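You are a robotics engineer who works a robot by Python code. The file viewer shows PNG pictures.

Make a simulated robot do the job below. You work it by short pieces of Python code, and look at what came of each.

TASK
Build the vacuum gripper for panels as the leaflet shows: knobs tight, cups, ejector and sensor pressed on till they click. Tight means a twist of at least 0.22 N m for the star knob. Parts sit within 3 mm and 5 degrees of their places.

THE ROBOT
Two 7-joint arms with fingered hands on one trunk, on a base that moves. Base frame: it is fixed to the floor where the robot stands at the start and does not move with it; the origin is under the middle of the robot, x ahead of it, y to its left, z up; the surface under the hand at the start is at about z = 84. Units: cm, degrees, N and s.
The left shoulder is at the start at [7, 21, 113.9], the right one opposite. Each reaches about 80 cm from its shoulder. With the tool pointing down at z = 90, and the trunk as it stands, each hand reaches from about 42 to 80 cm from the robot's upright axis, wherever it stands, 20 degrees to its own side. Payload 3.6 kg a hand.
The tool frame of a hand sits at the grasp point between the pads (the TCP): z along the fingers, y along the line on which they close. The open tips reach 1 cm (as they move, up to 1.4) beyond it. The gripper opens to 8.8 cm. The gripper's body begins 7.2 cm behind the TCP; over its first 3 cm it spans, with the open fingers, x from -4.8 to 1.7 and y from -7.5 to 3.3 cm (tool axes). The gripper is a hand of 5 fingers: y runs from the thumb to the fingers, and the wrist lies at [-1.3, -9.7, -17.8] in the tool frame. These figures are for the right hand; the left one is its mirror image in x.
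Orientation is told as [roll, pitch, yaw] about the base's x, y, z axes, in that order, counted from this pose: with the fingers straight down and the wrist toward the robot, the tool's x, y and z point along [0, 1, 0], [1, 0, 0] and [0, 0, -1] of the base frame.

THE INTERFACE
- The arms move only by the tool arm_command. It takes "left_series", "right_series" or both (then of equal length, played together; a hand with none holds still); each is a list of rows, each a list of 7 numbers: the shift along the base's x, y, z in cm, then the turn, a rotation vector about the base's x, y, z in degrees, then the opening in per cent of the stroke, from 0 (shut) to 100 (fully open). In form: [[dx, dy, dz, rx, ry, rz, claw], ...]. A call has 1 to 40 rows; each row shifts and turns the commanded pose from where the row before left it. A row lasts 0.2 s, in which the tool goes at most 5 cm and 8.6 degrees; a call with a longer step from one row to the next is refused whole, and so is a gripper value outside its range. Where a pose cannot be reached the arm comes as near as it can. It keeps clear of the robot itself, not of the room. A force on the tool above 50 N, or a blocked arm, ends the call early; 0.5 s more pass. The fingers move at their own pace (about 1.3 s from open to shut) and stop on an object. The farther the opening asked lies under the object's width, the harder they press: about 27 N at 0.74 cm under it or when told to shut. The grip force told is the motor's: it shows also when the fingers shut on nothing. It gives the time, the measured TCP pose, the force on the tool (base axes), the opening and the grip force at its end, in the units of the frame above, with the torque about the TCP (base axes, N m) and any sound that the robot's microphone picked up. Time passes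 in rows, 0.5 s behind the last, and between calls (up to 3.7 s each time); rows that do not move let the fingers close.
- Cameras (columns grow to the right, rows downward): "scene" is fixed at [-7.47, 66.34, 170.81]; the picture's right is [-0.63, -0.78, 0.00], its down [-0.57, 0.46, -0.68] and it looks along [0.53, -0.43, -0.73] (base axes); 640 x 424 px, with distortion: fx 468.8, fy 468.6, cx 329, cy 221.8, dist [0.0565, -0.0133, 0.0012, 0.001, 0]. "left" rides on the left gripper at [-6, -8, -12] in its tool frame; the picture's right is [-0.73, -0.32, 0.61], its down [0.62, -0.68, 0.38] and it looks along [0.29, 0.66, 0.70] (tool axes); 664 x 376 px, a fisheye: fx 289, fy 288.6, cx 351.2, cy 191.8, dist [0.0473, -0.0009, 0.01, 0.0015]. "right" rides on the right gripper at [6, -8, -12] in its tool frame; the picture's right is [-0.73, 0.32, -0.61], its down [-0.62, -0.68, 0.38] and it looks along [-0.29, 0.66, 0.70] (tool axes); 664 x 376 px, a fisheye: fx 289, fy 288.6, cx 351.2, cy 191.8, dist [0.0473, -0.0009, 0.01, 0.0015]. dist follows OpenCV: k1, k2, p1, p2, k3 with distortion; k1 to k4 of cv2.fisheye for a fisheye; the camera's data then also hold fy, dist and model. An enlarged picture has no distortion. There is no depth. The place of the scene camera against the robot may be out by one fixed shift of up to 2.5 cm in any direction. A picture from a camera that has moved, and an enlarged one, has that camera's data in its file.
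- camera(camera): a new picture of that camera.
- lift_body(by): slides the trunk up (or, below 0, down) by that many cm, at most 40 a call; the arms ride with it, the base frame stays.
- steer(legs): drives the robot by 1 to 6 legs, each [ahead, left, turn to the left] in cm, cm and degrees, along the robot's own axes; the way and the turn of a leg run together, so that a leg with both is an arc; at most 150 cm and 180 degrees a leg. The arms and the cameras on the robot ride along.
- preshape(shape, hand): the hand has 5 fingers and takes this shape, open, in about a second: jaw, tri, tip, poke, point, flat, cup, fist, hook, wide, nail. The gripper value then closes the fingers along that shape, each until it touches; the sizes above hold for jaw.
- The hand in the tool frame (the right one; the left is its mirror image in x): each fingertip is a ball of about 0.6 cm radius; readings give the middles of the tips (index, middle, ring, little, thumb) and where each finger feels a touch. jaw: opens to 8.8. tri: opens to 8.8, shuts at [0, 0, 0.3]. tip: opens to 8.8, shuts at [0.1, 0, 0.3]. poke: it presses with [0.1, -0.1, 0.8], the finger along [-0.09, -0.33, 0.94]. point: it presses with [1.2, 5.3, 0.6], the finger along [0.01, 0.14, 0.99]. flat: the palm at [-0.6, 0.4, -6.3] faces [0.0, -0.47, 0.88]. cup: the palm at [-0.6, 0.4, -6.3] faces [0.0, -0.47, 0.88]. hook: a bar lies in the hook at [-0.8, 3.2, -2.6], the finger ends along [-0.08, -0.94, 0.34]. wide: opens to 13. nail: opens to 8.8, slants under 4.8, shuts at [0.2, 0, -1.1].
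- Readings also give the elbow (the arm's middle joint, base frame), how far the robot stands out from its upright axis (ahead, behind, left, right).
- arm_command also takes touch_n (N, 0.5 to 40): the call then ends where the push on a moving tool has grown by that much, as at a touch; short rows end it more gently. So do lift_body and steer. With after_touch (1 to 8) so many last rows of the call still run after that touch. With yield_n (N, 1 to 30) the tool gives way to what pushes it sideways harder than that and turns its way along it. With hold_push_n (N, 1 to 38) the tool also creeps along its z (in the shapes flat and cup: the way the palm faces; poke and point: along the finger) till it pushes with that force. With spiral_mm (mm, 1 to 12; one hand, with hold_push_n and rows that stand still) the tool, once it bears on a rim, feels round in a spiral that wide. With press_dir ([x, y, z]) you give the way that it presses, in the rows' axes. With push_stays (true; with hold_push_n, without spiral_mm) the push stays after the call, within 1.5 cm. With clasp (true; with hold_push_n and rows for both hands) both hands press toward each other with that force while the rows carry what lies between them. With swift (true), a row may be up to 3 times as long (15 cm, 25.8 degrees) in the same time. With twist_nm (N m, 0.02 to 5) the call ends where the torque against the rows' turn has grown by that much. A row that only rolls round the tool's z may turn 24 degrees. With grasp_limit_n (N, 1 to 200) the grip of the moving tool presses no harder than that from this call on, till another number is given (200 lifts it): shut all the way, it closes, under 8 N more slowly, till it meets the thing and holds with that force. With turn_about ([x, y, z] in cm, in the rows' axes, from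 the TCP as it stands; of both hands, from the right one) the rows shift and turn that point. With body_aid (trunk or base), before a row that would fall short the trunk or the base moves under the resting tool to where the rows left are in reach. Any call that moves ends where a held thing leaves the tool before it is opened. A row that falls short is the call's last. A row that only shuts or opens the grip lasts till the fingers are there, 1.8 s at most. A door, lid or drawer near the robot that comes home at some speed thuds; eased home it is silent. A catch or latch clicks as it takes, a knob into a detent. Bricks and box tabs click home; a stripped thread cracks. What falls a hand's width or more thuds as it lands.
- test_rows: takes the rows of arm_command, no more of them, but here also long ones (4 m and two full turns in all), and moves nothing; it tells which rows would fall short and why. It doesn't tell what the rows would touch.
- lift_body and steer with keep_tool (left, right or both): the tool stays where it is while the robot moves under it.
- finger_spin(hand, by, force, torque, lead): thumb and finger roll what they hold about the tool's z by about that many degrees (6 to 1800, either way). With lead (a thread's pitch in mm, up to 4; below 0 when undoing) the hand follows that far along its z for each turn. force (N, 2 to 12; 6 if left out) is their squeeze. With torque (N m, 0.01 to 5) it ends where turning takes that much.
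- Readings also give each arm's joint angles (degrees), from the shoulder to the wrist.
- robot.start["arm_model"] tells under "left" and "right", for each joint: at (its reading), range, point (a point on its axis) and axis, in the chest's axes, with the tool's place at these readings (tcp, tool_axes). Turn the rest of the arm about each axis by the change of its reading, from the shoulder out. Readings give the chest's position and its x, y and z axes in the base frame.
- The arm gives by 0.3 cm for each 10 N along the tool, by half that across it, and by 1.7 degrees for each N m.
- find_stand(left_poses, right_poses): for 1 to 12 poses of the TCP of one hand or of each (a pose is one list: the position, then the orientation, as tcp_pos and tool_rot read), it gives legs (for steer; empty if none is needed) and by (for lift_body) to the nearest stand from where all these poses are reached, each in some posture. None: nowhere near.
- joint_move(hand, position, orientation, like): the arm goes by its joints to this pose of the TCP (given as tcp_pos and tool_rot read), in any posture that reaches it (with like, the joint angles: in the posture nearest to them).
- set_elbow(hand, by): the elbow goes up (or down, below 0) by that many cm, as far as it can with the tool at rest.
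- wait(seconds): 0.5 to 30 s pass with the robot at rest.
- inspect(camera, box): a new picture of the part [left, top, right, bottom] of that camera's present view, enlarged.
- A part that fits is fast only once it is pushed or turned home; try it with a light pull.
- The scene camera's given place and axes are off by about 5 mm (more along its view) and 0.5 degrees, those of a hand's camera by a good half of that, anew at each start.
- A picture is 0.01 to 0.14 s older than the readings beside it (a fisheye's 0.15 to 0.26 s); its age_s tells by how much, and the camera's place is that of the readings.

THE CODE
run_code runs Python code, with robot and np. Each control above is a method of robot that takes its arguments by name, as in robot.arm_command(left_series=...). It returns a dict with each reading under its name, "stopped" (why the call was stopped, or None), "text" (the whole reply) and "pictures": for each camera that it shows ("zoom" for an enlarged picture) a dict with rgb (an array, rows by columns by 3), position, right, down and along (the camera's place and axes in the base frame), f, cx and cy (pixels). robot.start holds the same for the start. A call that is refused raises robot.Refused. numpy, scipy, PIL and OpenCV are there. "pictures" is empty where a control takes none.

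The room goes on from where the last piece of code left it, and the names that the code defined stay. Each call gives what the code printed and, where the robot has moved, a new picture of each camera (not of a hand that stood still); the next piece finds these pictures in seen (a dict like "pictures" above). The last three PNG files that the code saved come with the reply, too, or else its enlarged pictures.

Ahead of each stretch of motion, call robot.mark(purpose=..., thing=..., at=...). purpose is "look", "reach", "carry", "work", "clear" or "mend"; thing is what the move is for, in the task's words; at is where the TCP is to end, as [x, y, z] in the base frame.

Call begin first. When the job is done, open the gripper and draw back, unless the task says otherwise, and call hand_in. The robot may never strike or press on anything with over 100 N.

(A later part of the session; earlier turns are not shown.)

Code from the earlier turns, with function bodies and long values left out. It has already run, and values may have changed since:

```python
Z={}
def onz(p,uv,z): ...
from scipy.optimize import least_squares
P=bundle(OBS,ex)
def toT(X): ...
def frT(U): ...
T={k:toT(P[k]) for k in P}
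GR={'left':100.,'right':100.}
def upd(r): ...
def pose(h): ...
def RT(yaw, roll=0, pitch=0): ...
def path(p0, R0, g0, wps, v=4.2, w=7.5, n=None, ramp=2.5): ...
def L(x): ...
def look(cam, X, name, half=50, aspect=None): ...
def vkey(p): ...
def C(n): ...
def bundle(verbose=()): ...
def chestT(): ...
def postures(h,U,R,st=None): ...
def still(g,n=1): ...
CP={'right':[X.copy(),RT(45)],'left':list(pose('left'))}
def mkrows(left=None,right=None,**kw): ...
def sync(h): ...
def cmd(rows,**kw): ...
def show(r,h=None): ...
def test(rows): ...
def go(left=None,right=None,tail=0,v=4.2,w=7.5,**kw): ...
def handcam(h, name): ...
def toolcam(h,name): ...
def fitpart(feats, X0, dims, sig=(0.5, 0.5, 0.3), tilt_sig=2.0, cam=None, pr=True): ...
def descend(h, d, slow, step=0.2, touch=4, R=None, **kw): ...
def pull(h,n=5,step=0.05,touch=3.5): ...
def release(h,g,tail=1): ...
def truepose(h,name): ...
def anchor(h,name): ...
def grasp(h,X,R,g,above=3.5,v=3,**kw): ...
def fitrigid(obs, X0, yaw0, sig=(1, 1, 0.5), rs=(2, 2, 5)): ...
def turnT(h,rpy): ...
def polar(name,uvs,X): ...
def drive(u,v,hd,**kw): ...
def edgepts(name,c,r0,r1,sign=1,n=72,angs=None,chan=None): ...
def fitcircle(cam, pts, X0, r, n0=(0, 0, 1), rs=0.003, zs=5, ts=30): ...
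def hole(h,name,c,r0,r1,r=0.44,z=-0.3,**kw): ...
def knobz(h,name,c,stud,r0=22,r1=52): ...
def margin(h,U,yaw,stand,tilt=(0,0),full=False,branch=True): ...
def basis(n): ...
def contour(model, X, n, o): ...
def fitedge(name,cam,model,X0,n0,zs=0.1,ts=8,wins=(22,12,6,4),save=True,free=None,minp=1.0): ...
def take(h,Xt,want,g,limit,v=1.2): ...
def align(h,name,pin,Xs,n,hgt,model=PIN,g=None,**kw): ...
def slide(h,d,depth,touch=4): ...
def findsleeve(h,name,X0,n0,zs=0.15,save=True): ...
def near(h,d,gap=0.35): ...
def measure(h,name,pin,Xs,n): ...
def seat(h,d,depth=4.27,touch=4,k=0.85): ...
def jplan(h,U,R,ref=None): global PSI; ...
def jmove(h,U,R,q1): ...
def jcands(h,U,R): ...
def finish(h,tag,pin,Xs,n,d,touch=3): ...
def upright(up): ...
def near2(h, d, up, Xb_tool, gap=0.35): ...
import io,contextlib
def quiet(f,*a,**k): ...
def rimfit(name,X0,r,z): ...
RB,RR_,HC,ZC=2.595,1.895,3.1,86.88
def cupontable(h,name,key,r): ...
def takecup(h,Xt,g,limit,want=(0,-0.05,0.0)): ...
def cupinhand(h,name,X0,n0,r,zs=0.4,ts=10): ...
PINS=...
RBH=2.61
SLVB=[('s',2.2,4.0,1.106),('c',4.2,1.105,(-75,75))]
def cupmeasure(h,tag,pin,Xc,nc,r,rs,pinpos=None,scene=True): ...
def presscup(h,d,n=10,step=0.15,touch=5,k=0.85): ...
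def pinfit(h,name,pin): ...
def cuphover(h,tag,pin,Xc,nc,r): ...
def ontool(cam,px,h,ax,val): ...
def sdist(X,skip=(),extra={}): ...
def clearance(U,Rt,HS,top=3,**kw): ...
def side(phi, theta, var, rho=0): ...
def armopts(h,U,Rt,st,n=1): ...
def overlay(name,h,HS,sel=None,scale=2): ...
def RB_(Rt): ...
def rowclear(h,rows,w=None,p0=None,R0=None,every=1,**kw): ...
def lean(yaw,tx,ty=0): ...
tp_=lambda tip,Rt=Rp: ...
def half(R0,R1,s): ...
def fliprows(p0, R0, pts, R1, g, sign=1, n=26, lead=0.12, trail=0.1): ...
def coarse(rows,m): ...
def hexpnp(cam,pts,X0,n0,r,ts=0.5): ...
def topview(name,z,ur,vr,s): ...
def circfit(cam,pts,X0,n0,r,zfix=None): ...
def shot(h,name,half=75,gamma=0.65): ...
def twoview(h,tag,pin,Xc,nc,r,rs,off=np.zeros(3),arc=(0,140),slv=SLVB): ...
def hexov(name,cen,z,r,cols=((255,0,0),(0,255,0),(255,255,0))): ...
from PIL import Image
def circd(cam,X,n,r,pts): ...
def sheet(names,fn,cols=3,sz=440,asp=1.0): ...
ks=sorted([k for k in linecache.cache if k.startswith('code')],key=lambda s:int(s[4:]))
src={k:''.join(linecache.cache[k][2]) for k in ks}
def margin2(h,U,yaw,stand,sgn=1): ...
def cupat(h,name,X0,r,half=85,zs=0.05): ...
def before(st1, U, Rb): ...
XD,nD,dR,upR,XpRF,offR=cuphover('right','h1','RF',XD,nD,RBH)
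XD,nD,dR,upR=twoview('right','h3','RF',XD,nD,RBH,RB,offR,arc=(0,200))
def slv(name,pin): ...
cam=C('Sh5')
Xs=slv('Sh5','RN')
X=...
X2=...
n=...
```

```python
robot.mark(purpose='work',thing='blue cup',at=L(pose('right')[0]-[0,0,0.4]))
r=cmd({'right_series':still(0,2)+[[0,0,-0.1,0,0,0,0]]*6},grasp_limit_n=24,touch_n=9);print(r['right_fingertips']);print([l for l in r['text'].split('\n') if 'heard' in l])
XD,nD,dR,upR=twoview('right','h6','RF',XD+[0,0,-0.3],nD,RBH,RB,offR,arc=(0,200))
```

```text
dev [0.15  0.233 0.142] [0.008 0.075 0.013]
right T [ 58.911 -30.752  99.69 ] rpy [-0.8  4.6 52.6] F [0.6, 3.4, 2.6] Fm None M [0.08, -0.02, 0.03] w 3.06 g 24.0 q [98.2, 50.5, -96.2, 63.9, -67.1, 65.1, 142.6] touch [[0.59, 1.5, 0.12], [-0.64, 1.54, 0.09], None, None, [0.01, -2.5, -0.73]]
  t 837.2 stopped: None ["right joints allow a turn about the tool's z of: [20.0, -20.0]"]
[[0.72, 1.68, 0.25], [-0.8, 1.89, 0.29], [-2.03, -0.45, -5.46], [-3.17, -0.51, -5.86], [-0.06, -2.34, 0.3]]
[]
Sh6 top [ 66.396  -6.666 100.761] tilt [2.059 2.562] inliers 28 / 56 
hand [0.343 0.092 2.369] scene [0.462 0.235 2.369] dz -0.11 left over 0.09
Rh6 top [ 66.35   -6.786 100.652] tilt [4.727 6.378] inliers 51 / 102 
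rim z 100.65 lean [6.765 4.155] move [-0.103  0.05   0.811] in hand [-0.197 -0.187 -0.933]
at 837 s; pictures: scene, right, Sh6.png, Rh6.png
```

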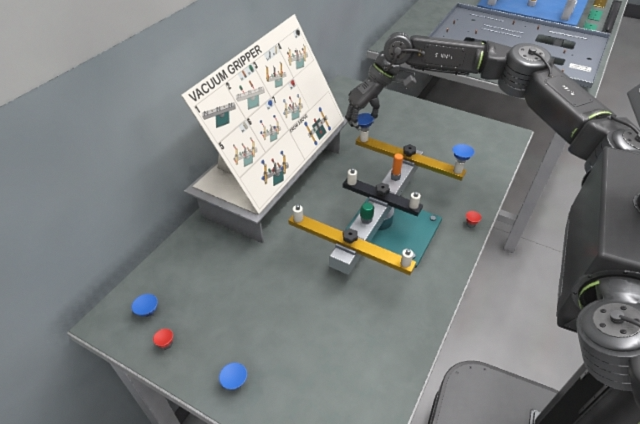

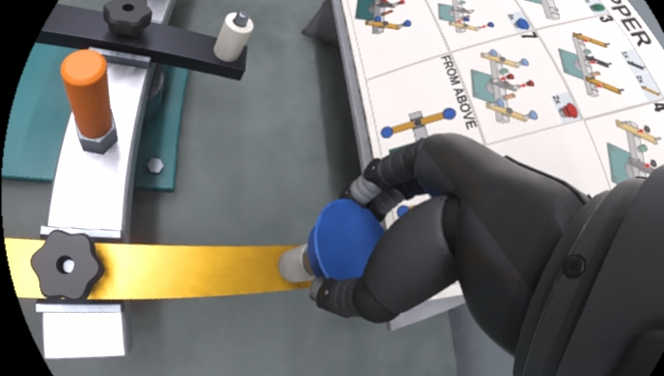

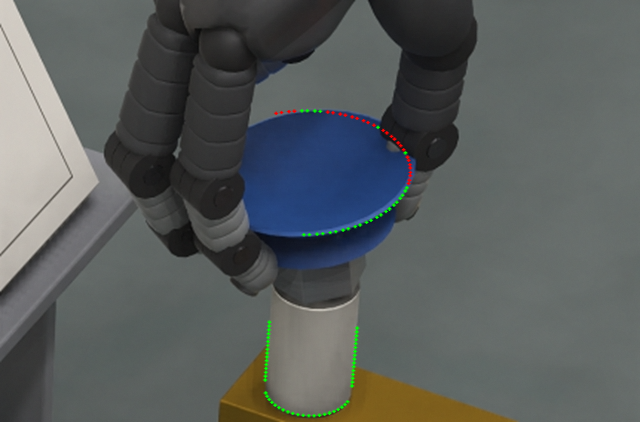

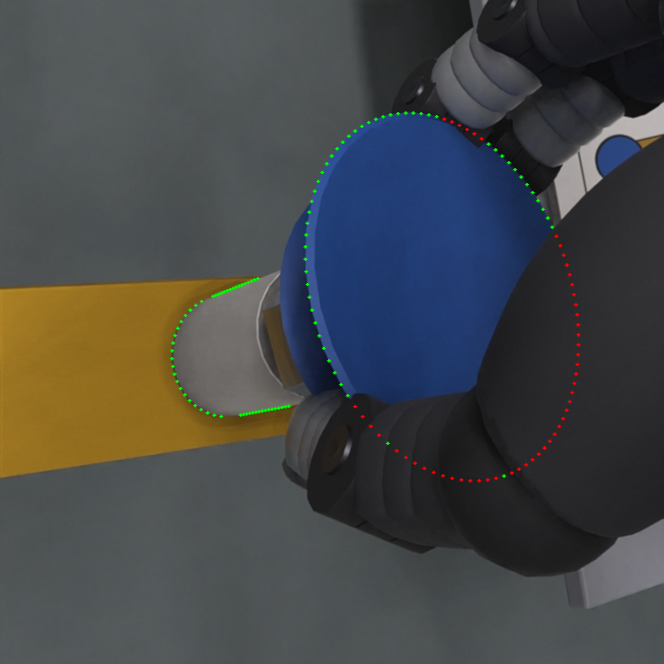

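```python
rows={'right_series':[[0,0,0,0,0,0,g] for g in (32,36,41,48,58,70,78)]}
p,R=CP['right'];Rn=RT(52);tg=frT([58.68,-30.98,102.6])
rows['right_series']+=path(p,R,78,[(p*0.7+tg*0.3+[0,0,0.8],None,78),(tg,Rn,78)],v=1.5)+still(78,1)
assert test(rows)
robot.mark(purpose='work',thing='blue cup',at=L(tg))
r=cmd(rows,grasp_limit_n=7)
XtD=cupat('right','Rh7',frT([58.5,-31.25,100.55]),RBH)
look('scene',P['RF']+[0,0,0.6],'Sh7',22);Image.fromarray(Z['Sh7']['rgb']).save('Sh7.png')
```

```text
test: 13 ['every row is in reach']
dev [ 0.08  -0.175  0.02 ] [-0.344 -0.109  0.001]
right T [ 58.76  -31.155 102.62 ] rpy [-0.2  0.3 52. ] F [-0.1, -0.4, 0.4] Fm None M [-0.02, 0.03, 0.01] w 6.54 g 0.0 q [99.6, 52.8, -93.8, 65.1, -65.1, 65.4, 142.7] touch None
  t 842.1 stopped: None ["right joints allow a turn about the tool's z of: [20.0, -20.0]"]
Rh7 top [ 66.195  -7.164 100.625] tilt [-0.428 -0.665] inliers 83 / 102 
rim [ 58.745 -31.337 100.625] lean [-0.646 -0.457] in tool [-0.108 -0.158  2.004]
at 842 s; pictures: scene, right, Rh7.png, Sh7.png
```

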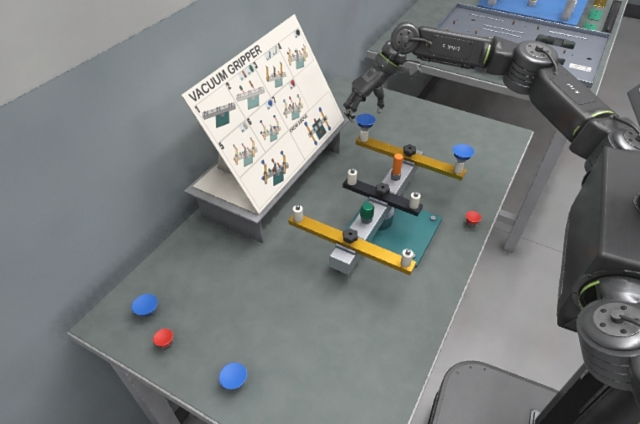

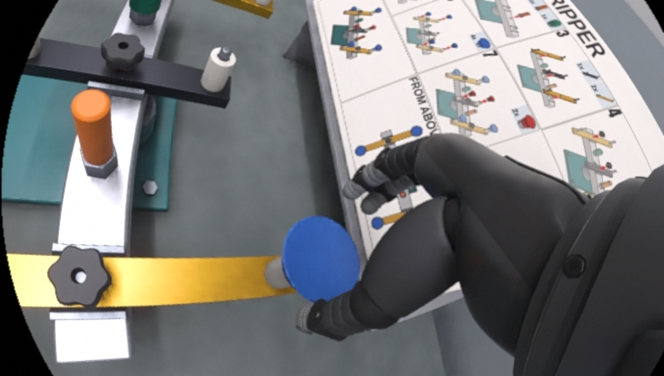

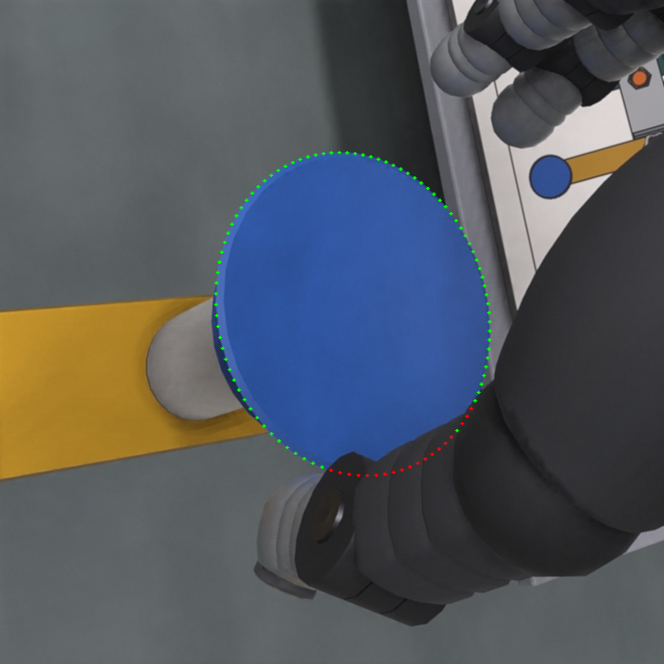

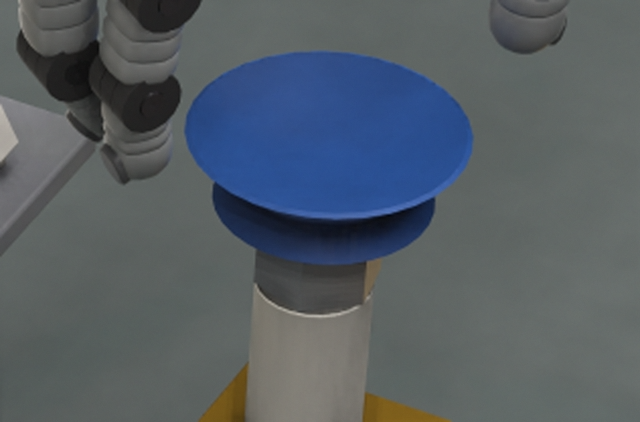

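```python
def rimcheck(name,pin,r=RB,z=2.3):
    cam=C(name);Xs=slv(name,pin)
    X,n=quiet(fitedge,name,cam,[('c',0,r,(0,360)),('c',0,r,(3,363))],Xs+[0,0,z],(0,0,1),zs=0.002,ts=3,wins=(14,8,5,4));print(pin,'rim-sleeve at the clicked height',toT(X-Xs),'lean',np.degrees(toT(n))[:2]);return X-Xs
rimcheck('Sh7','RF')
def presstop(h,Xt,F=15,g=4):
    p,R=CP[h];d=R@np.array(Xt);lat=d*[1,1,0]
    r=cmd({h+'_series':[L([*lat,0,0,0,40])]+still(g,1)},grasp_limit_n=10);print(r[h+'_fingertips'])
    n=int((-d[2]-0.6)/0.2)+3
    r=cmd({h+'_series':[[0,0,-0.2,0,0,0,g]]*n},touch_n=3);print(r[h+'_fingertips'])
    assert r['stopped']
    r=cmd({h+'_series':still(g,6)},hold_push_n=F);print(r[h+'_fingertips'],[l for l in r['text'].split('\n') if 'heard' in l]);return r
robot.mark(purpose='work',thing='blue cup',at=L(P['RF']+[0,0,3.3]))
r=presstop('right',XtD)
shot('right','Rh8',90)
look('scene',P['RF']+[0,0,0.6],'Sh8',22);Image.fromarray(Z['Sh8']['rgb']).save('Sh8.png')
```

```text
RF rim-sleeve at the clicked height [-0.058  0.015  2.3  ] lean [ 0.045 -0.157]
dev [ 0.047  0.025 -0.105] [-0.162 -0.109  0.   ]
right T [ 58.736 -31.188 102.5  ] rpy [-0.2  0.2 52. ] F [-0.6, 0.0, 0.0] Fm None M [-0.02, -0.01, -0.01] w 0.35 g 0.0 q [99.5, 53.0, -93.8, 65.3, -65.0, 65.3, 142.6] touch None
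  t 845.4 stopped: None ["right joints allow a turn about the tool's z of: [20.0, -20.0]"]
[[0.86, 0.7, 0.3], [-0.67, 0.75, 0.29], [-2.09, -0.61, -4.7], [-3.0, -0.71, -5.21], [-0.02, -0.78, 0.34]]
resync [ 0.019 -0.05   1.241] [-0.217 -0.054  0.   ]
right T [ 58.719 -31.257 101.82 ] rpy [-0.2  0.3 52. ] F [0.3, -0.3, 1.7] Fm None M [-0.03, 0.02, -0.01] w 0.59 g 0.1 q [98.7, 53.0, -93.8, 65.2, -65.0, 64.7, 142.2] touch [[0.46, 0.91, 0.98], None, None, None, [0.34, -1.11, 1.01]]
  t 847.2 stopped: stopped in row 7 (right hand): the force on the tool changed by as much as was asked; the commanded pose now lies on the row's line, as far along as the tool got ["right joints allow a turn about the tool's z of: [20.0, -20.0]", "stopped in row 7 (right hand): the force on the tool changed by as much as was asked; the commanded pose now lies on the row's line, as far along as the tool got"]
[[0.79, 0.77, 0.28], [-0.67, 0.75, 0.29], [-2.13, -0.62, -4.59], [-3.06, -0.7, -5.23], [-0.03, -0.91, 0.29]]
resync [0.088 0.137 0.01 ] [ 0.52  -0.359 -0.2  ]
right T [ 58.806 -31.12  101.83 ] rpy [-0.4 -0.3 51.8] F [1.1, 0.7, 17.0] Fm [1.23, 1.18, 12.94] M [0.04, 0.05, 0.01] w 0.32 g 0.1 q [98.3, 52.9, -93.6, 65.0, -65.0, 64.1, 141.9] touch [[0.5, 0.84, 1.0], [-0.97, 0.67, 1.05], None, None, [0.33, -1.02, 1.0]]
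  t 849.1 stopped: None ["right joints allow a turn about the tool's z of: [20.0, -20.0]"]
[[0.81, 0.67, 0.3], [-0.69, 0.74, 0.32], [-2.13, -0.62, -4.59], [-3.06, -0.7, -5.23], [0.05, -0.69, 0.18]] []
at 849 s; pictures: scene, right, Sh7.png, Rh8.png, Sh8.png
```

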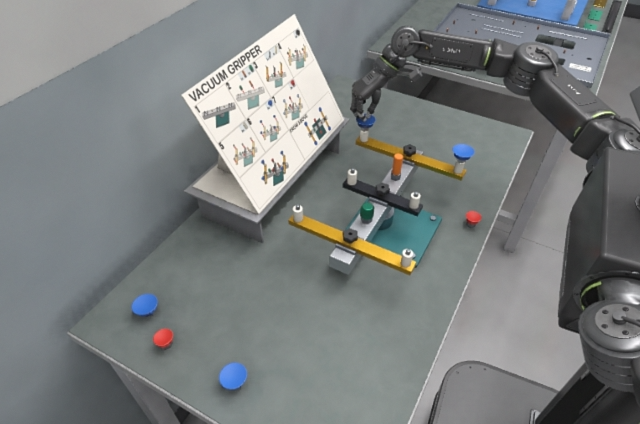

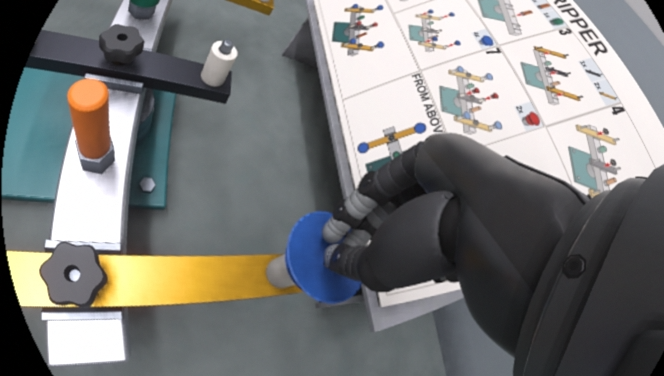

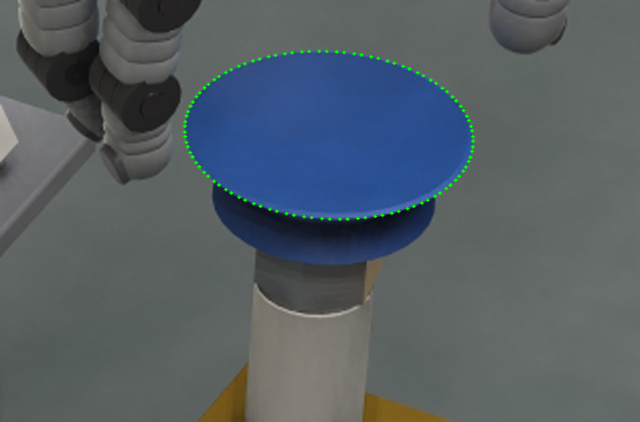

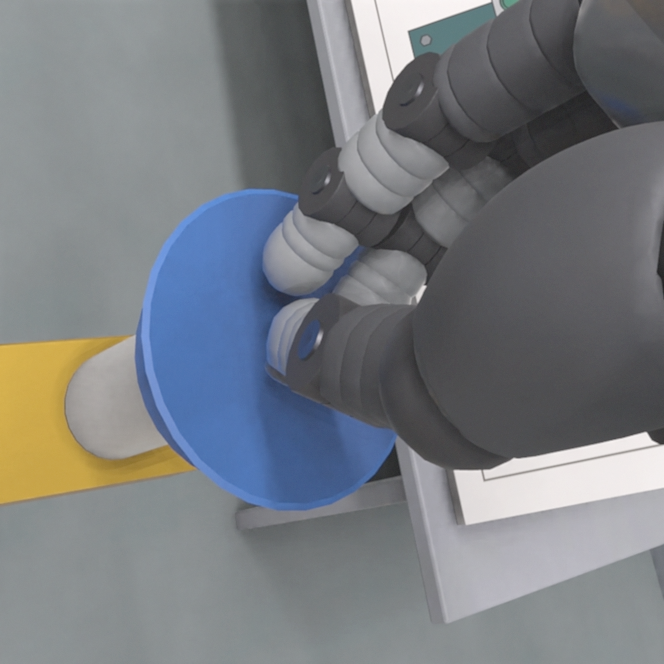

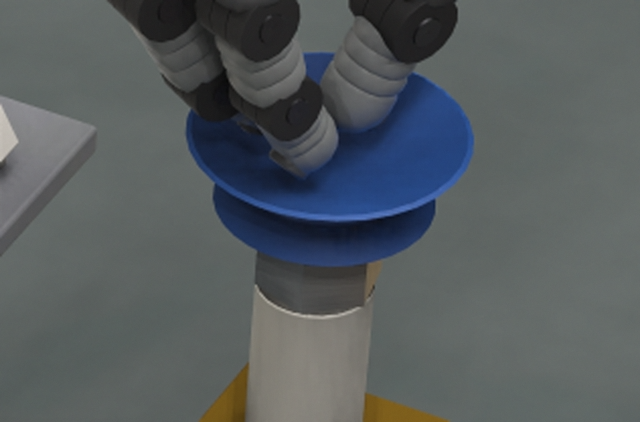

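```python
r=upd(robot.preshape(shape='tri',hand='left'));GR['left']=100;sync('left');sync('right');show(r)
pL,RL=CP['left'];pR,RR=CP['right'];R2=RT(-25);XL=P['blueB'].copy();XL[2]=ZC+4.0
rows=mkrows(left=[(frT([30,37.5,97]),None,90),(XL+frT([-3,0,2.5]),R2,84),(XL,R2,84)],right=[(pR+[0,0,1.2],None,4),(pR+[0,0,1.6],None,40),(pR+[0,0,1.7],None,76)],v=4.0)
for k in rows: rows[k]+=still(rows[k][-1][6],1)
assert test(rows)
robot.mark(purpose='reach',thing='blue cup',at=L(XL))
r=cmd(rows);print(toT(r['left_elbow']))
X0=P['blueB'].copy();X0[2]=ZC
XtB=cupat('left','Li1',X0,RBH,half=70,zs=0.03)
```

```text
left T [10.859 36.396 95.05 ] rpy [  0.1  -0.1 -29.3] F [0.2, 1.4, -0.3] Fm None M [-0.04, -0.01, -0.02] w 8.08 g 0.0 q [63.6, 139.9, -84.3, 139.8, 126.5, -40.2, -55.0] touch None
right T [ 58.58  -31.093 101.85 ] rpy [-0.4 -0.2 51.9] F [0.6, 0.0, 16.8] Fm None M [-0.08, 0.02, 0.01] w 0.44 g 0.0 q [98.3, 52.9, -93.6, 65.0, -65.0, 64.3, 142.0] touch [[0.59, 1.14, 1.01], [-1.04, 0.72, 1.05], None, None, [0.37, -1.33, 0.98]]
  t 850.0 stopped: None []
test: 15 ['every row is in reach']
dev [-0.168 -0.395  0.12 ] [ 0.41   0.178 -0.101]
resync [ 0.271 -0.184 -0.82 ] [-0.109  0.344  0.101]
left T [51.816 37.661 91.   ] rpy [  0.4   0.2 -25.1] F [0.5, 0.2, 0.4] Fm None M [0.01, 0.01, 0.0] w 7.44 g 0.0 q [59.4, 51.4, -46.2, 68.3, 80.4, -65.8, -25.7] touch None
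right T [ 58.851 -31.278 102.73 ] rpy [-0.1  0.  52. ] F [0.1, -0.6, -0.7] Fm None M [0.02, 0.01, 0.01] w 6.6 g 0.0 q [99.6, 53.1, -93.4, 65.3, -65.2, 65.7, 142.7] touch None
  t 854.3 stopped: None ["left joints allow a turn about the tool's z of: [30.0, -120.0]", "right joints allow a turn about the tool's z of: [20.0, -20.0]"]
[ 14.597  40.52  105.43 ]
Li1 top [34.041 54.699 86.847] tilt [-0.235 -0.15 ] inliers 86 / 102 
rim [51.987 38.055 86.847] lean [-0.274 -0.051] in tool [ 0.291 -0.182  4.067]
at 854 s; pictures: scene, right, left, Li1.png
```

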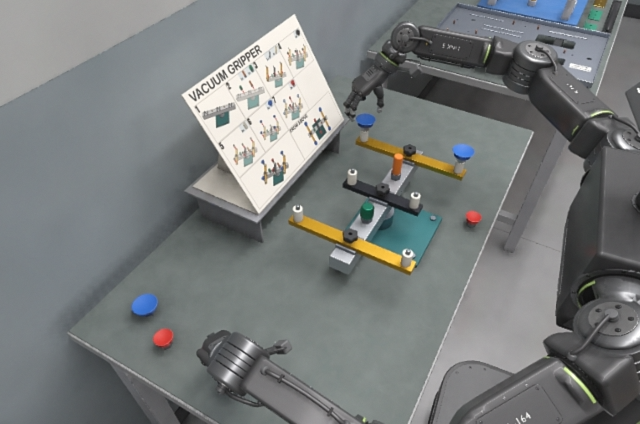

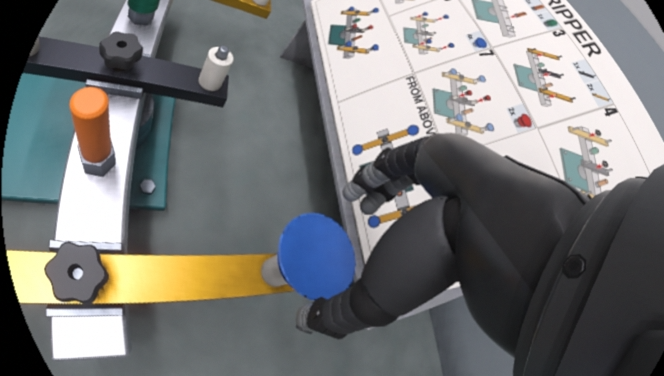

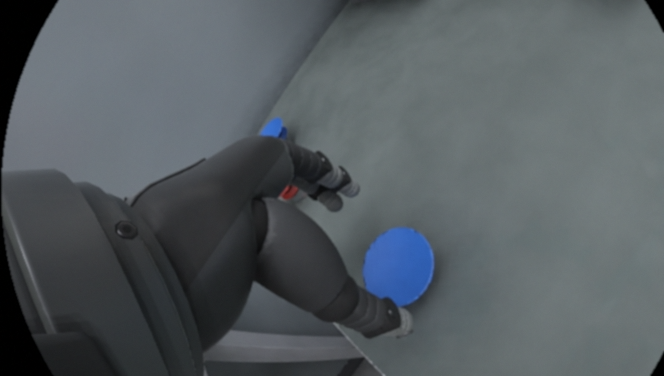

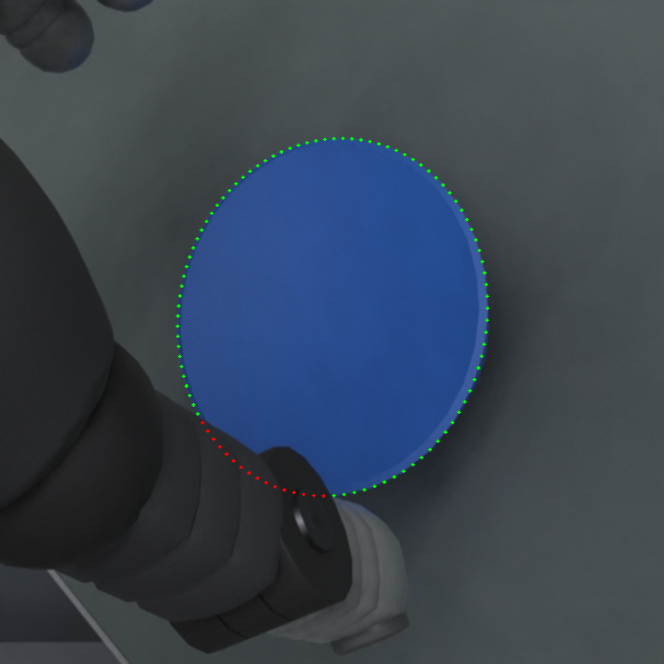

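```python
robot.mark(purpose='reach',thing='blue cup',at=L([*P['blueB'][:2],ZC]))
r=takecup('left',XtB,74,7,want=(0,-0.1,-0.08))
r=cmd({'left_series':still(0,4)});print(r['left_fingertips'])
shot('left','Li2',85)
XB,nB=cupinhand('left','Li2',np.array([0,-0.2,-0.3]),np.array([0,0,-1.]),RBH)
```

```text
move [ 0.048  0.306 -4.146]
test: 8 ['every row is in reach']
dev [ 0.246 -0.093 -0.034] [ 0.308  0.133 -0.076]
left T [52.237 38.171 86.73 ] rpy [  0.4   0.2 -25.1] F [0.2, 0.0, 0.1] Fm [-0.13, 0.04, -0.13] M [0.01, 0.02, 0.01] w 3.97 g 7.0 q [55.9, 49.4, -46.0, 64.2, 80.4, -61.6, -29.7] touch [[-0.69, 2.45, -0.1], [0.63, 2.08, 0.2], None, None, [-0.1, -2.51, -0.43]]
  t 857.7 stopped: None ["left joints allow a turn about the tool's z of: [30.0, -130.0]"]
[[-0.72, 2.61, 0.3], [0.83, 2.39, 0.37], [2.11, -0.66, -5.12], [3.05, -0.66, -5.64], [-0.1, -2.85, 0.28]]
dev [ 0.185 -0.07  -0.025] [ 0.231  0.1   -0.057]
left T [52.237 38.171 86.73 ] rpy [  0.4   0.2 -25.1] F [-0.4, 0.1, -0.4] Fm [-0.19, -0.04, 0.17] M [-0.03, 0.02, -0.04] w 3.95 g 6.8 q [55.9, 49.4, -46.0, 64.2, 80.4, -61.6, -29.7] touch [[-0.73, 2.39, -0.03], [0.6, 2.11, 0.24], None, None, [0.04, -2.39, -0.41]]
  t 858.7 stopped: None ["left joints allow a turn about the tool's z of: [30.0, -130.0]"]
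[[-0.72, 2.61, 0.3], [0.83, 2.39, 0.37], [2.09, -0.53, -5.37], [3.12, -0.5, -5.86], [-0.08, -2.83, 0.4]]
Li2 top [-0.211 -0.101 -0.258] tilt [0.283 1.632] inliers 60 / 102 
cup foot in tool [-0.227 -0.189  2.84 ]
at 859 s; pictures: scene, left, Li2.png
```

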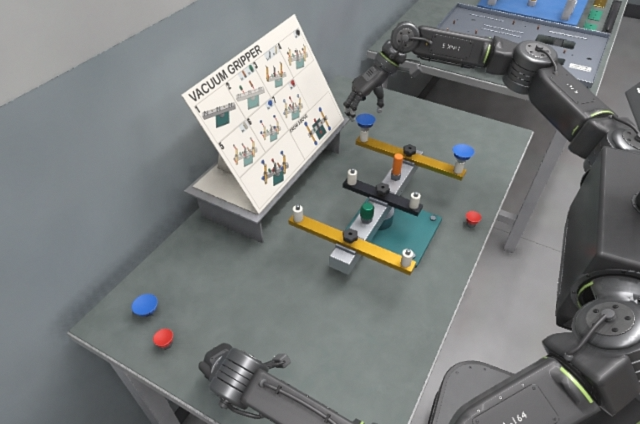

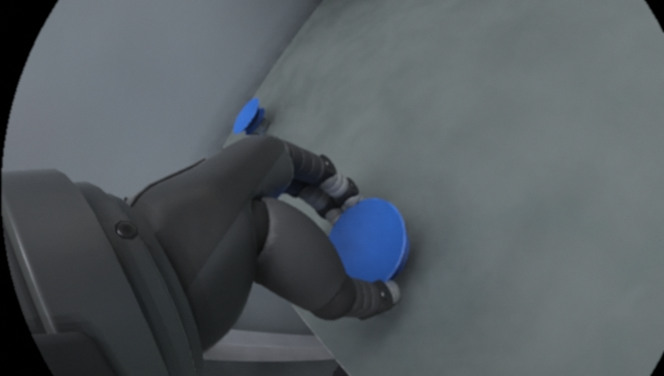

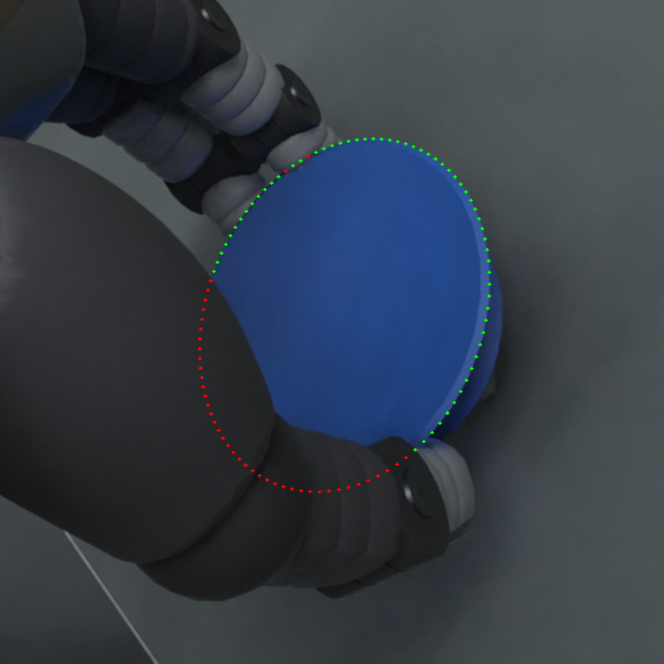

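```python
robot.mark(purpose='carry',thing='blue cup',at=L(P['LN']+[0,0,5.3]))
p=CP['left'][0];r=go(left=[(p+[0,0,3],None,None)],v=1.0,tail=3);print(r['left_fingertips'])
shot('left','Li3',85)
XB,nB=cupinhand('left','Li3',XB,nB,RBH)
p,R=CP['left']
for y in (-50,-60,-70,-80):
    Rh=upright(RT(y)@nB)@RT(y);XL=P['LN']+[0,0,2.5+HC]-Rh@XB
    wp=[(p+frT([-1,-1.5,7]),None,0),(frT([41,20,104]),RT((y-25)/2),0),(XL+frT([1.0,3,0.8]),Rh,0),(XL,Rh,0)]
    rows=mkrows(left=wp,v=3.0,w=6);rows['left_series']+=[[0,0,-1,0,0,0,0]]*4+[L([*frT([-0.8,0,0]),0,0,0,0])]
    print(y,end=' ');test(rows)
```

```text
test: 9 ['every row is in reach']
dev [0.037 0.042 0.021] [ 0.173  0.075 -0.042]
left T [52.135 38.266 89.77 ] rpy [  0.4   0.2 -25.1] F [0.6, 0.5, -0.1] Fm [0.05, -0.11, -0.21] M [0.0, 0.03, 0.01] w 3.92 g 7.2 q [59.4, 51.1, -47.5, 66.0, 81.6, -64.1, -27.7] touch [[-0.76, 2.35, -0.09], [0.63, 2.09, 0.28], None, None, [-0.01, -2.53, -0.32]]
  t 860.6 stopped: None ["left joints allow a turn about the tool's z of: [30.0, -130.0]"]
[[-0.72, 2.61, 0.3], [0.83, 2.39, 0.37], [2.17, -0.38, -5.48], [3.12, -0.5, -5.86], [-0.03, -2.69, 0.2]]
Li3 top [-0.191 -0.11  -0.289] tilt [0.535 2.245] inliers 62 / 102 
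cup foot in tool [-0.22  -0.232  2.808]
-50 test: 24 ['every row is in reach']
-60 test: 24 ['every row is in reach']
-70 test: 24 ['every row is in reach']
-80 test: 24 ['every row is in reach']
at 861 s; pictures: scene, left, Li3.png
```

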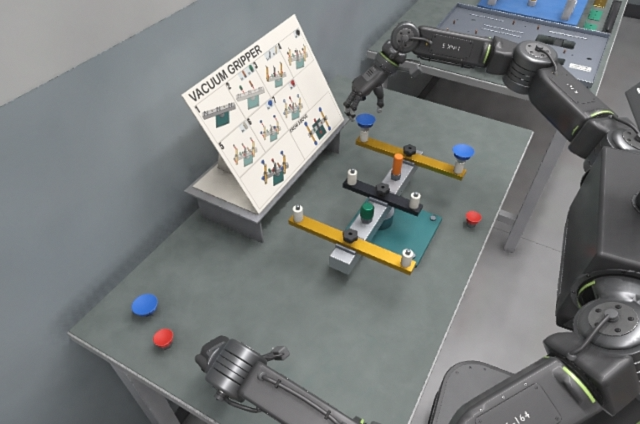

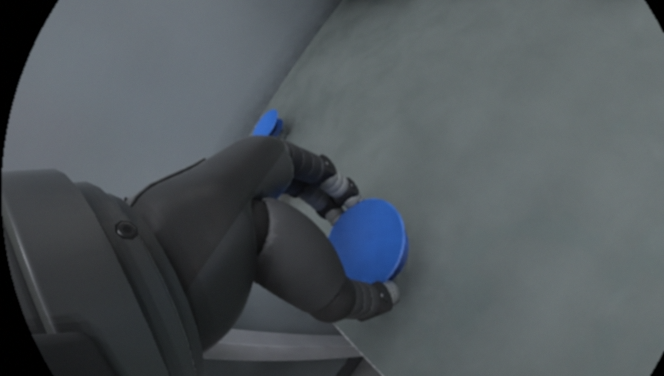

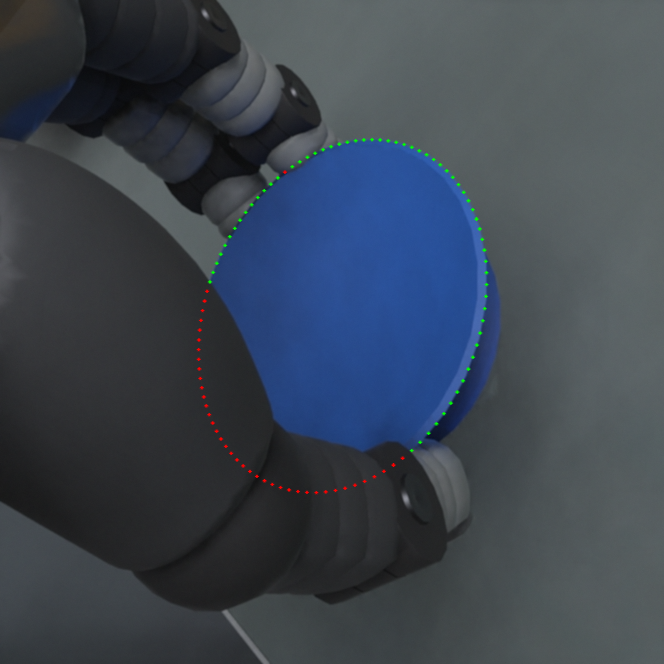

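```python
y=-68
Rh=upright(RT(y)@nB)@RT(y);XL=P['LN']+[0,0,2.5+HC]-Rh@XB
wp=[(p+frT([-1,-1.5,7]),None,0),(frT([41,20,104]),RT((y-25)/2),0),(XL+frT([1.0,3,0.8]),Rh,0),(XL,Rh,0)]
rows=mkrows(left=wp,v=3.0,w=6);rows['left_series']+=still(0,1);assert test(rows);print(rowclear('left',rows,w=4.2,every=5))
r=cmd(rows);print(toT(r['left_elbow']),r['left_fingertips'])
XB,nB,dL,upL,XpLN,offL=cuphover('left','i4','LN',XB,nB,RBH)
```

```text
test: 20 ['every row is in reach']
0 [52.1 38.2 90.3] [(2.44, 'blueB', 'thumb'), (5.66, 'table', 'thumb')]
5 [ 48.3  32.3 100.5] [(13.47, 'blueB', 'index'), (15.86, 'table', 'thumb')]
10 [ 41.2  20.3 104. ] [(14.89, 'knobL', 'index'), (15.19, 'beam', 'index')]
15 [ 34.3   7.6 104.5] [(5.92, 'LN', 'index'), (9.66, 'barL', 'index')]
19 [ 32.5   2.8 103.7] [(4.52, 'LN', 'thumb'), (8.63, 'barL', 'thumb')]
2.44
dev [-0.135 -0.046  0.164] [0.149 0.055 0.413]
left T [ 32.398   2.787 103.87 ] rpy [  0.6  -2.1 -67.6] F [1.1, -0.2, -0.7] Fm None M [0.05, 0.05, -0.04] w 3.92 g 7.4 q [84.1, 45.6, -68.2, 126.3, 91.6, -67.9, 7.4] touch [[-0.76, 2.4, -0.08], [0.65, 2.19, 0.11], None, None, [-0.06, -2.5, -0.41]]
  t 864.9 stopped: None ["left joints allow a turn about the tool's z of: [90.0, -180.0]"]
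[ 19.203  38.948 112.87 ] [[-0.72, 2.61, 0.3], [0.68, 2.46, 0.35], [2.17, -0.38, -5.48], [3.12, -0.5, -5.86], [-0.03, -2.69, 0.2]]
Li4p top [28.902 14.534 98.391] tilt [-0.016 -0.002] inliers 42 / 81 
Li4p top [28.938 14.449 98.39 ] tilt [0.006 0.015] inliers 66 / 103 
sleeve [32.238  2.705 98.391] pin [32.239  2.612 98.39 ] known [32.307  2.873 98.389]
Li4c top [-0.19  -0.044 -0.273] tilt [-0.877  1.644] inliers 62 / 102 
cup foot in tool [-0.142 -0.133  2.826]
foot [ 32.263   2.628 100.929] lean [-1.389 -0.179] move [-0.024 -0.015 -2.539]
at 865 s; pictures: scene, left, Li4p.png, Li4c.png
```

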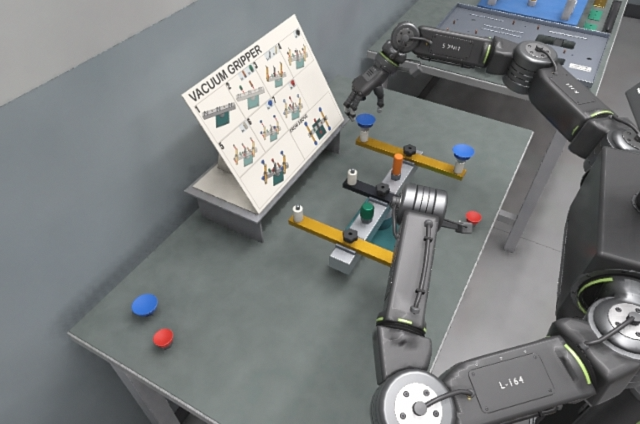

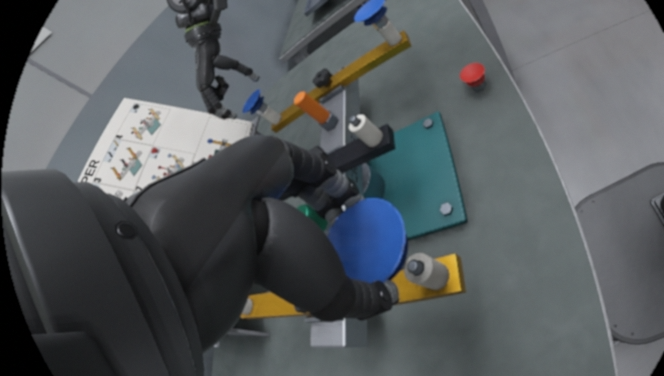

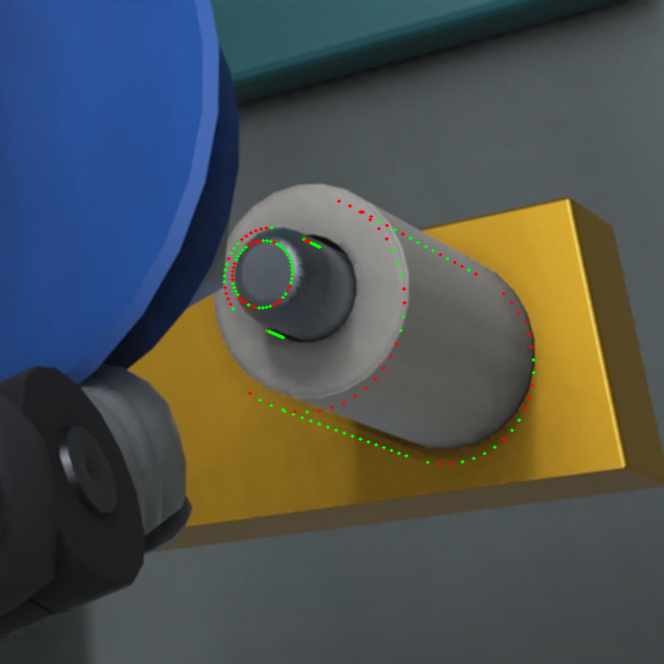

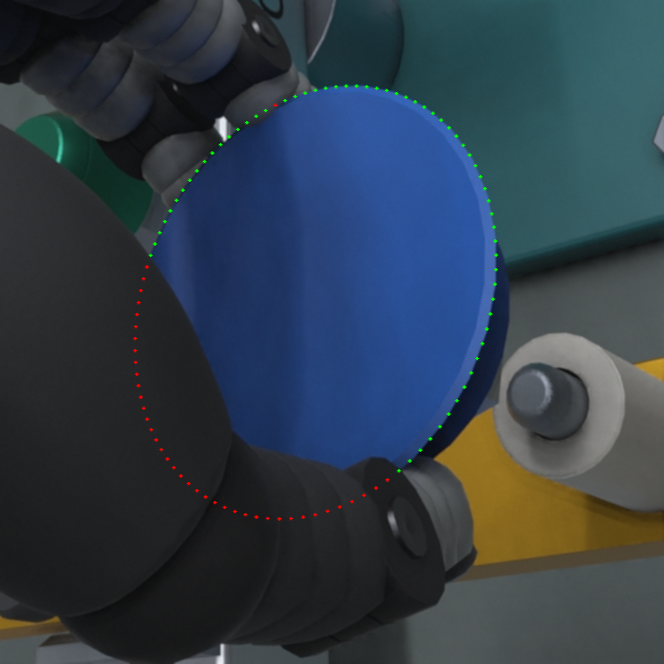

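```python
def nin(f,*a,**k):
    b_=io.StringIO()
    with contextlib.redirect_stdout(b_): o=f(*a,**k)
    return int(b_.getvalue().split('inliers')[1].split('/')[0]),o
def multi(name,cam,model,X0,n0,span=0.3,**k):
    best=None
    for dx in(0,-span,span):
        for dy in(0,-span,span):
            c,o=nin(fitedge,name,cam,model,np.array(X0)+[dx,dy,0],n0,save=False,**k)
            if best is None or c>best[0]: best=(c,o)
    k['wins']=k['wins'][-2:];return fitedge(name,cam,model,best[1][0],best[1][1],**k)
def pinfit(h,name,pin,new=True):
    if new: look(h,P[pin]-[0,0,1.0],name,45);handcam(h,name)
    cam=C(name)
    Xs,_=multi(name,cam,PINS[2:]+[('c',0.88,1.1,(100,260))],P[pin],(0,0,1),span=0.2,zs=0.01,ts=0.05,wins=(14,8,6,4));a=np.array(Image.open(name+'.png'))
    Xp,_=multi(name,cam,[('c',0,0.337,(0,360)),('c',0.12,0.495,(110,250)),('s',0.45,0.8,0.50)],Xs,(0,0,1),span=0.06,zs=0.01,ts=0.05,wins=(6,4,3));b=np.array(Image.open(name+'.png'));m=(b!=Z[name]['rgb']).any(2);a[m]=b[m];Image.fromarray(a).save(name+'.png')
    print('sleeve',toT(Xs),'pin',toT(Xp),'known',T[pin]);return Xp,Xs
XpLN,XsLN=pinfit('left','Li4p','LN',new=False);offL=XpLN-XsLN
t=toolcam('left','Li4c')
mod=[('c',0,RBH,(0,360)),('c',0,RBH,(3.5,363.5)),('c',1.35,2.03,(-35,35)),('c',1.35,2.03,(-32,38)),('c',1.35,2.03,(-33.5,36.5))]
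X,n=fitedge('Li4c',t,mod,XB,nB,zs=0.4,ts=10,wins=(6,4,3));print('foot in tool',X-HC*n)
pt,Rt=truepose('left','Li4c');up=Rt@n;foot=pt+Rt@X-HC*up;print('foot',toT(foot),'lean',np.degrees(toT(up))[:2],'move',toT(XpLN-foot))
```

```text
Li4p top [28.911 14.389 98.362] tilt [-0.2    0.076] inliers 96 / 103 
Li4p top [28.859 14.415 98.352] tilt [0.027 0.01 ] inliers 98 / 103 
sleeve [32.191  2.568 98.362] pin [32.153  2.611 98.352] known [32.307  2.873 98.389]
Li4c top [-0.227 -0.126 -0.371] tilt [-0.168  2.31 ] inliers 88 / 132 
foot in tool [-0.218 -0.251  2.726]
foot [ 32.146   2.71  101.024] lean [-0.481 -0.524] move [ 0.007 -0.1   -2.672]
at 865 s; pictures: Li4p.png, Li4c.png
```

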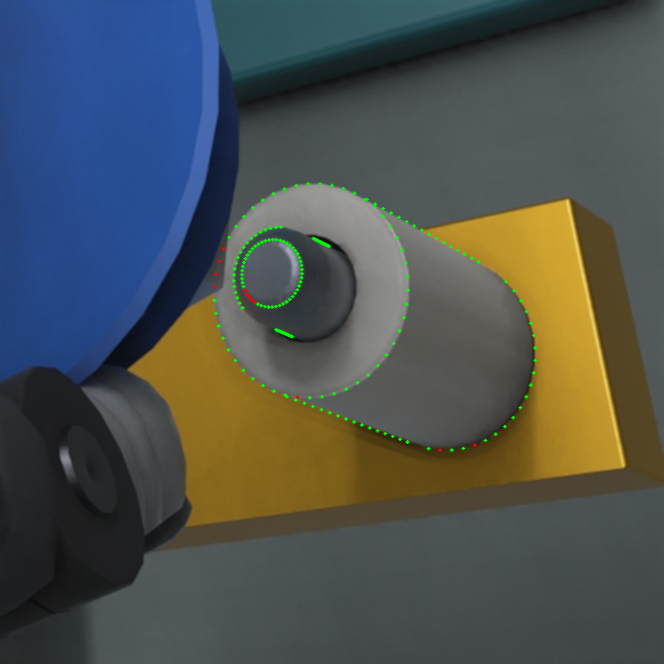

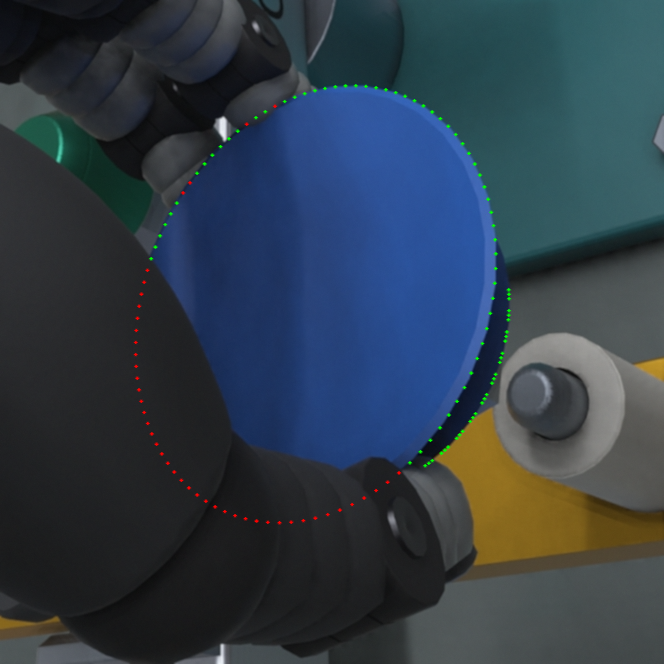

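```python
XB,nB=X,n
def lipmod(r,rl,dl=1.35,arc=(-30,30)): return [('c',0,r,(0,360)),('c',0,r,(3.5,363.5)),('c',dl,rl,arc),('c',dl,rl,(arc[0]+3,arc[1]+3))]
def onecam(h,tag,pin,Xc,nc,mod,off,Xs0):
    c=h[0].upper();nm=c+tag;look(h,pose(h)[0]-[0,0,1.8],nm,80);handcam(h,nm)
    Xc,nc=multi(nm,toolcam(h,nm),mod,Xc,nc,span=0.12,zs=0.4,ts=10,wins=(8,5,4,3));a=np.array(Image.open(nm+'.png'))
    Xs,_=multi(nm,C(nm),SLVB,Xs0,(0,0,1),span=0.15,zs=0.01,ts=0.05,wins=(8,6,4));b=np.array(Image.open(nm+'.png'));m=(b!=Z[nm]['rgb']).any(2);a[m]=b[m];Image.fromarray(a).save(nm+'.png')
    pt,Rt=truepose(h,nm);top=pt+Rt@Xc;up=Rt@nc;d=Xs+off-(top-HC*up)
    print('rim z',round(top[2],2),'lean',np.degrees(toT(up))[:2],'move',toT(d),'in hand',Xc);return Xc,nc,d,up
d=frT([0.0,-0.07,-2.62]);p=CP['left'][0];tgt=p+d+[0,0,0.45]
go(left=[(p+(tgt-p)*[1,1,.55],None,None),(tgt,None,None)],v=0.8,tail=1)
XB,nB,dL,upL=onecam('left','i5','LN',XB,nB,lipmod(RBH,2.03),offL,XsLN)
```

```text
test: 7 ['every row is in reach']
dev [-0.072 -0.213  0.023] [ 0.109 -0.1    0.114]
left T [ 32.427   2.538 101.6  ] rpy [  0.7  -2.2 -67.8] F [1.1, -0.8, -0.6] Fm None M [-0.01, -0.03, -0.01] w 3.95 g 6.9 q [81.5, 46.0, -69.6, 127.1, 88.5, -66.1, 7.1] touch [[-0.68, 2.41, -0.08], [0.57, 2.16, 0.08], None, None, [-0.13, -2.54, -0.42]]
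  t 866.5 stopped: None ["left joints allow a turn about the tool's z of: [90.0, -180.0]"]
Li5 top [-0.237 -0.158 -0.421] tilt [-0.565  2.495] inliers 74 / 118 
Li5 top [28.855 14.791 98.357] tilt [0.004 0.018] inliers 51 / 53 
rim z 102.03 lean [-0.869 -0.857] move [ 0.064  0.174 -0.586] in hand [-0.237 -0.158 -0.421]
at 867 s; pictures: scene, left, Li5.png
```

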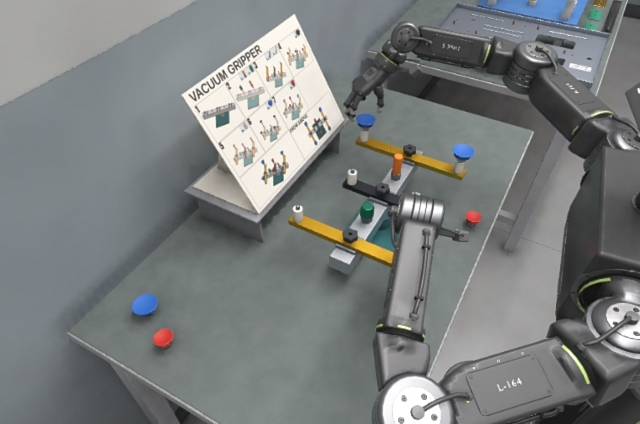

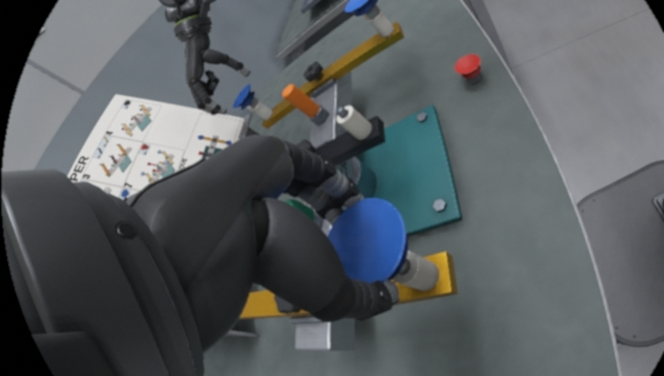

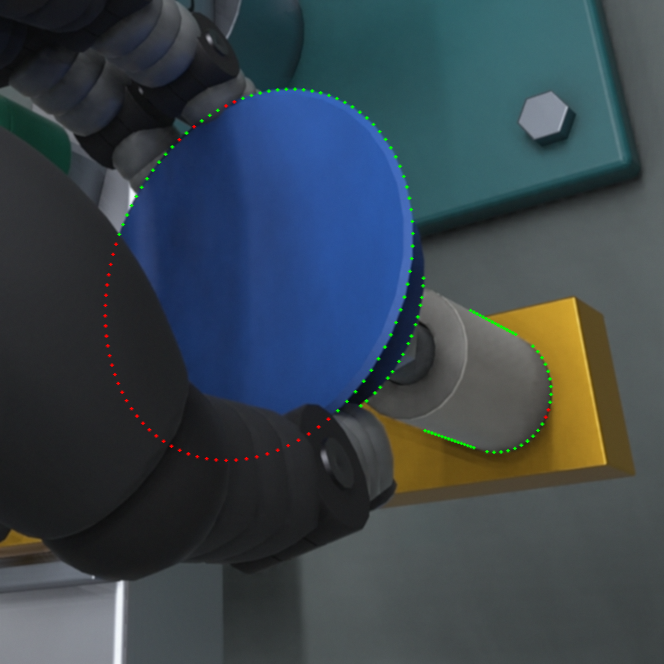

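```python
robot.mark(purpose='work',thing='blue cup',at=L(pose('left')[0]-[0,0,1.3]))
r=presscup('left',dL,n=10,touch=3,k=0.8);print(r['left_fingertips'])
XB,nB,dL,upL=onecam('left','i6','LN',XB,nB,lipmod(RBH,2.03),offL,XsLN+[0,0.2,0])
```

```text
dev [ 0.118  0.051 -0.023] [ 0.013 -0.003  0.081]
left T [ 32.654   2.889 100.06 ] rpy [  0.6  -2.2 -67.8] F [0.0, 0.6, 0.5] Fm None M [0.05, -0.01, -0.02] w 3.49 g 7.2 q [79.5, 46.6, -70.7, 127.4, 86.4, -64.8, 6.4] touch [[-0.76, 2.11, -0.02], [0.69, 1.77, 0.08], None, None, [-0.09, -2.06, -0.11]]
  t 869.4 stopped: None ["left joints allow a turn about the tool's z of: [100.0, -190.0]"]
hand went past the tip by 0.95
[[-0.86, 2.42, 0.35], [0.68, 2.13, 0.31], [2.17, -0.38, -5.48], [3.12, -0.5, -5.86], [-0.13, -2.41, 0.18]]
Li6 top [-0.355 -0.156 -0.483] tilt [5.303 2.371] inliers 29 / 118 
Li6 top [29.059 14.691 98.364] tilt [-0.001  0.021] inliers 53 / 53 
rim z 100.68 lean [4.486 1.497] move [0.441 0.138 0.767] in hand [-0.355 -0.156 -0.483]
at 869 s; pictures: scene, left, Li6.png
```

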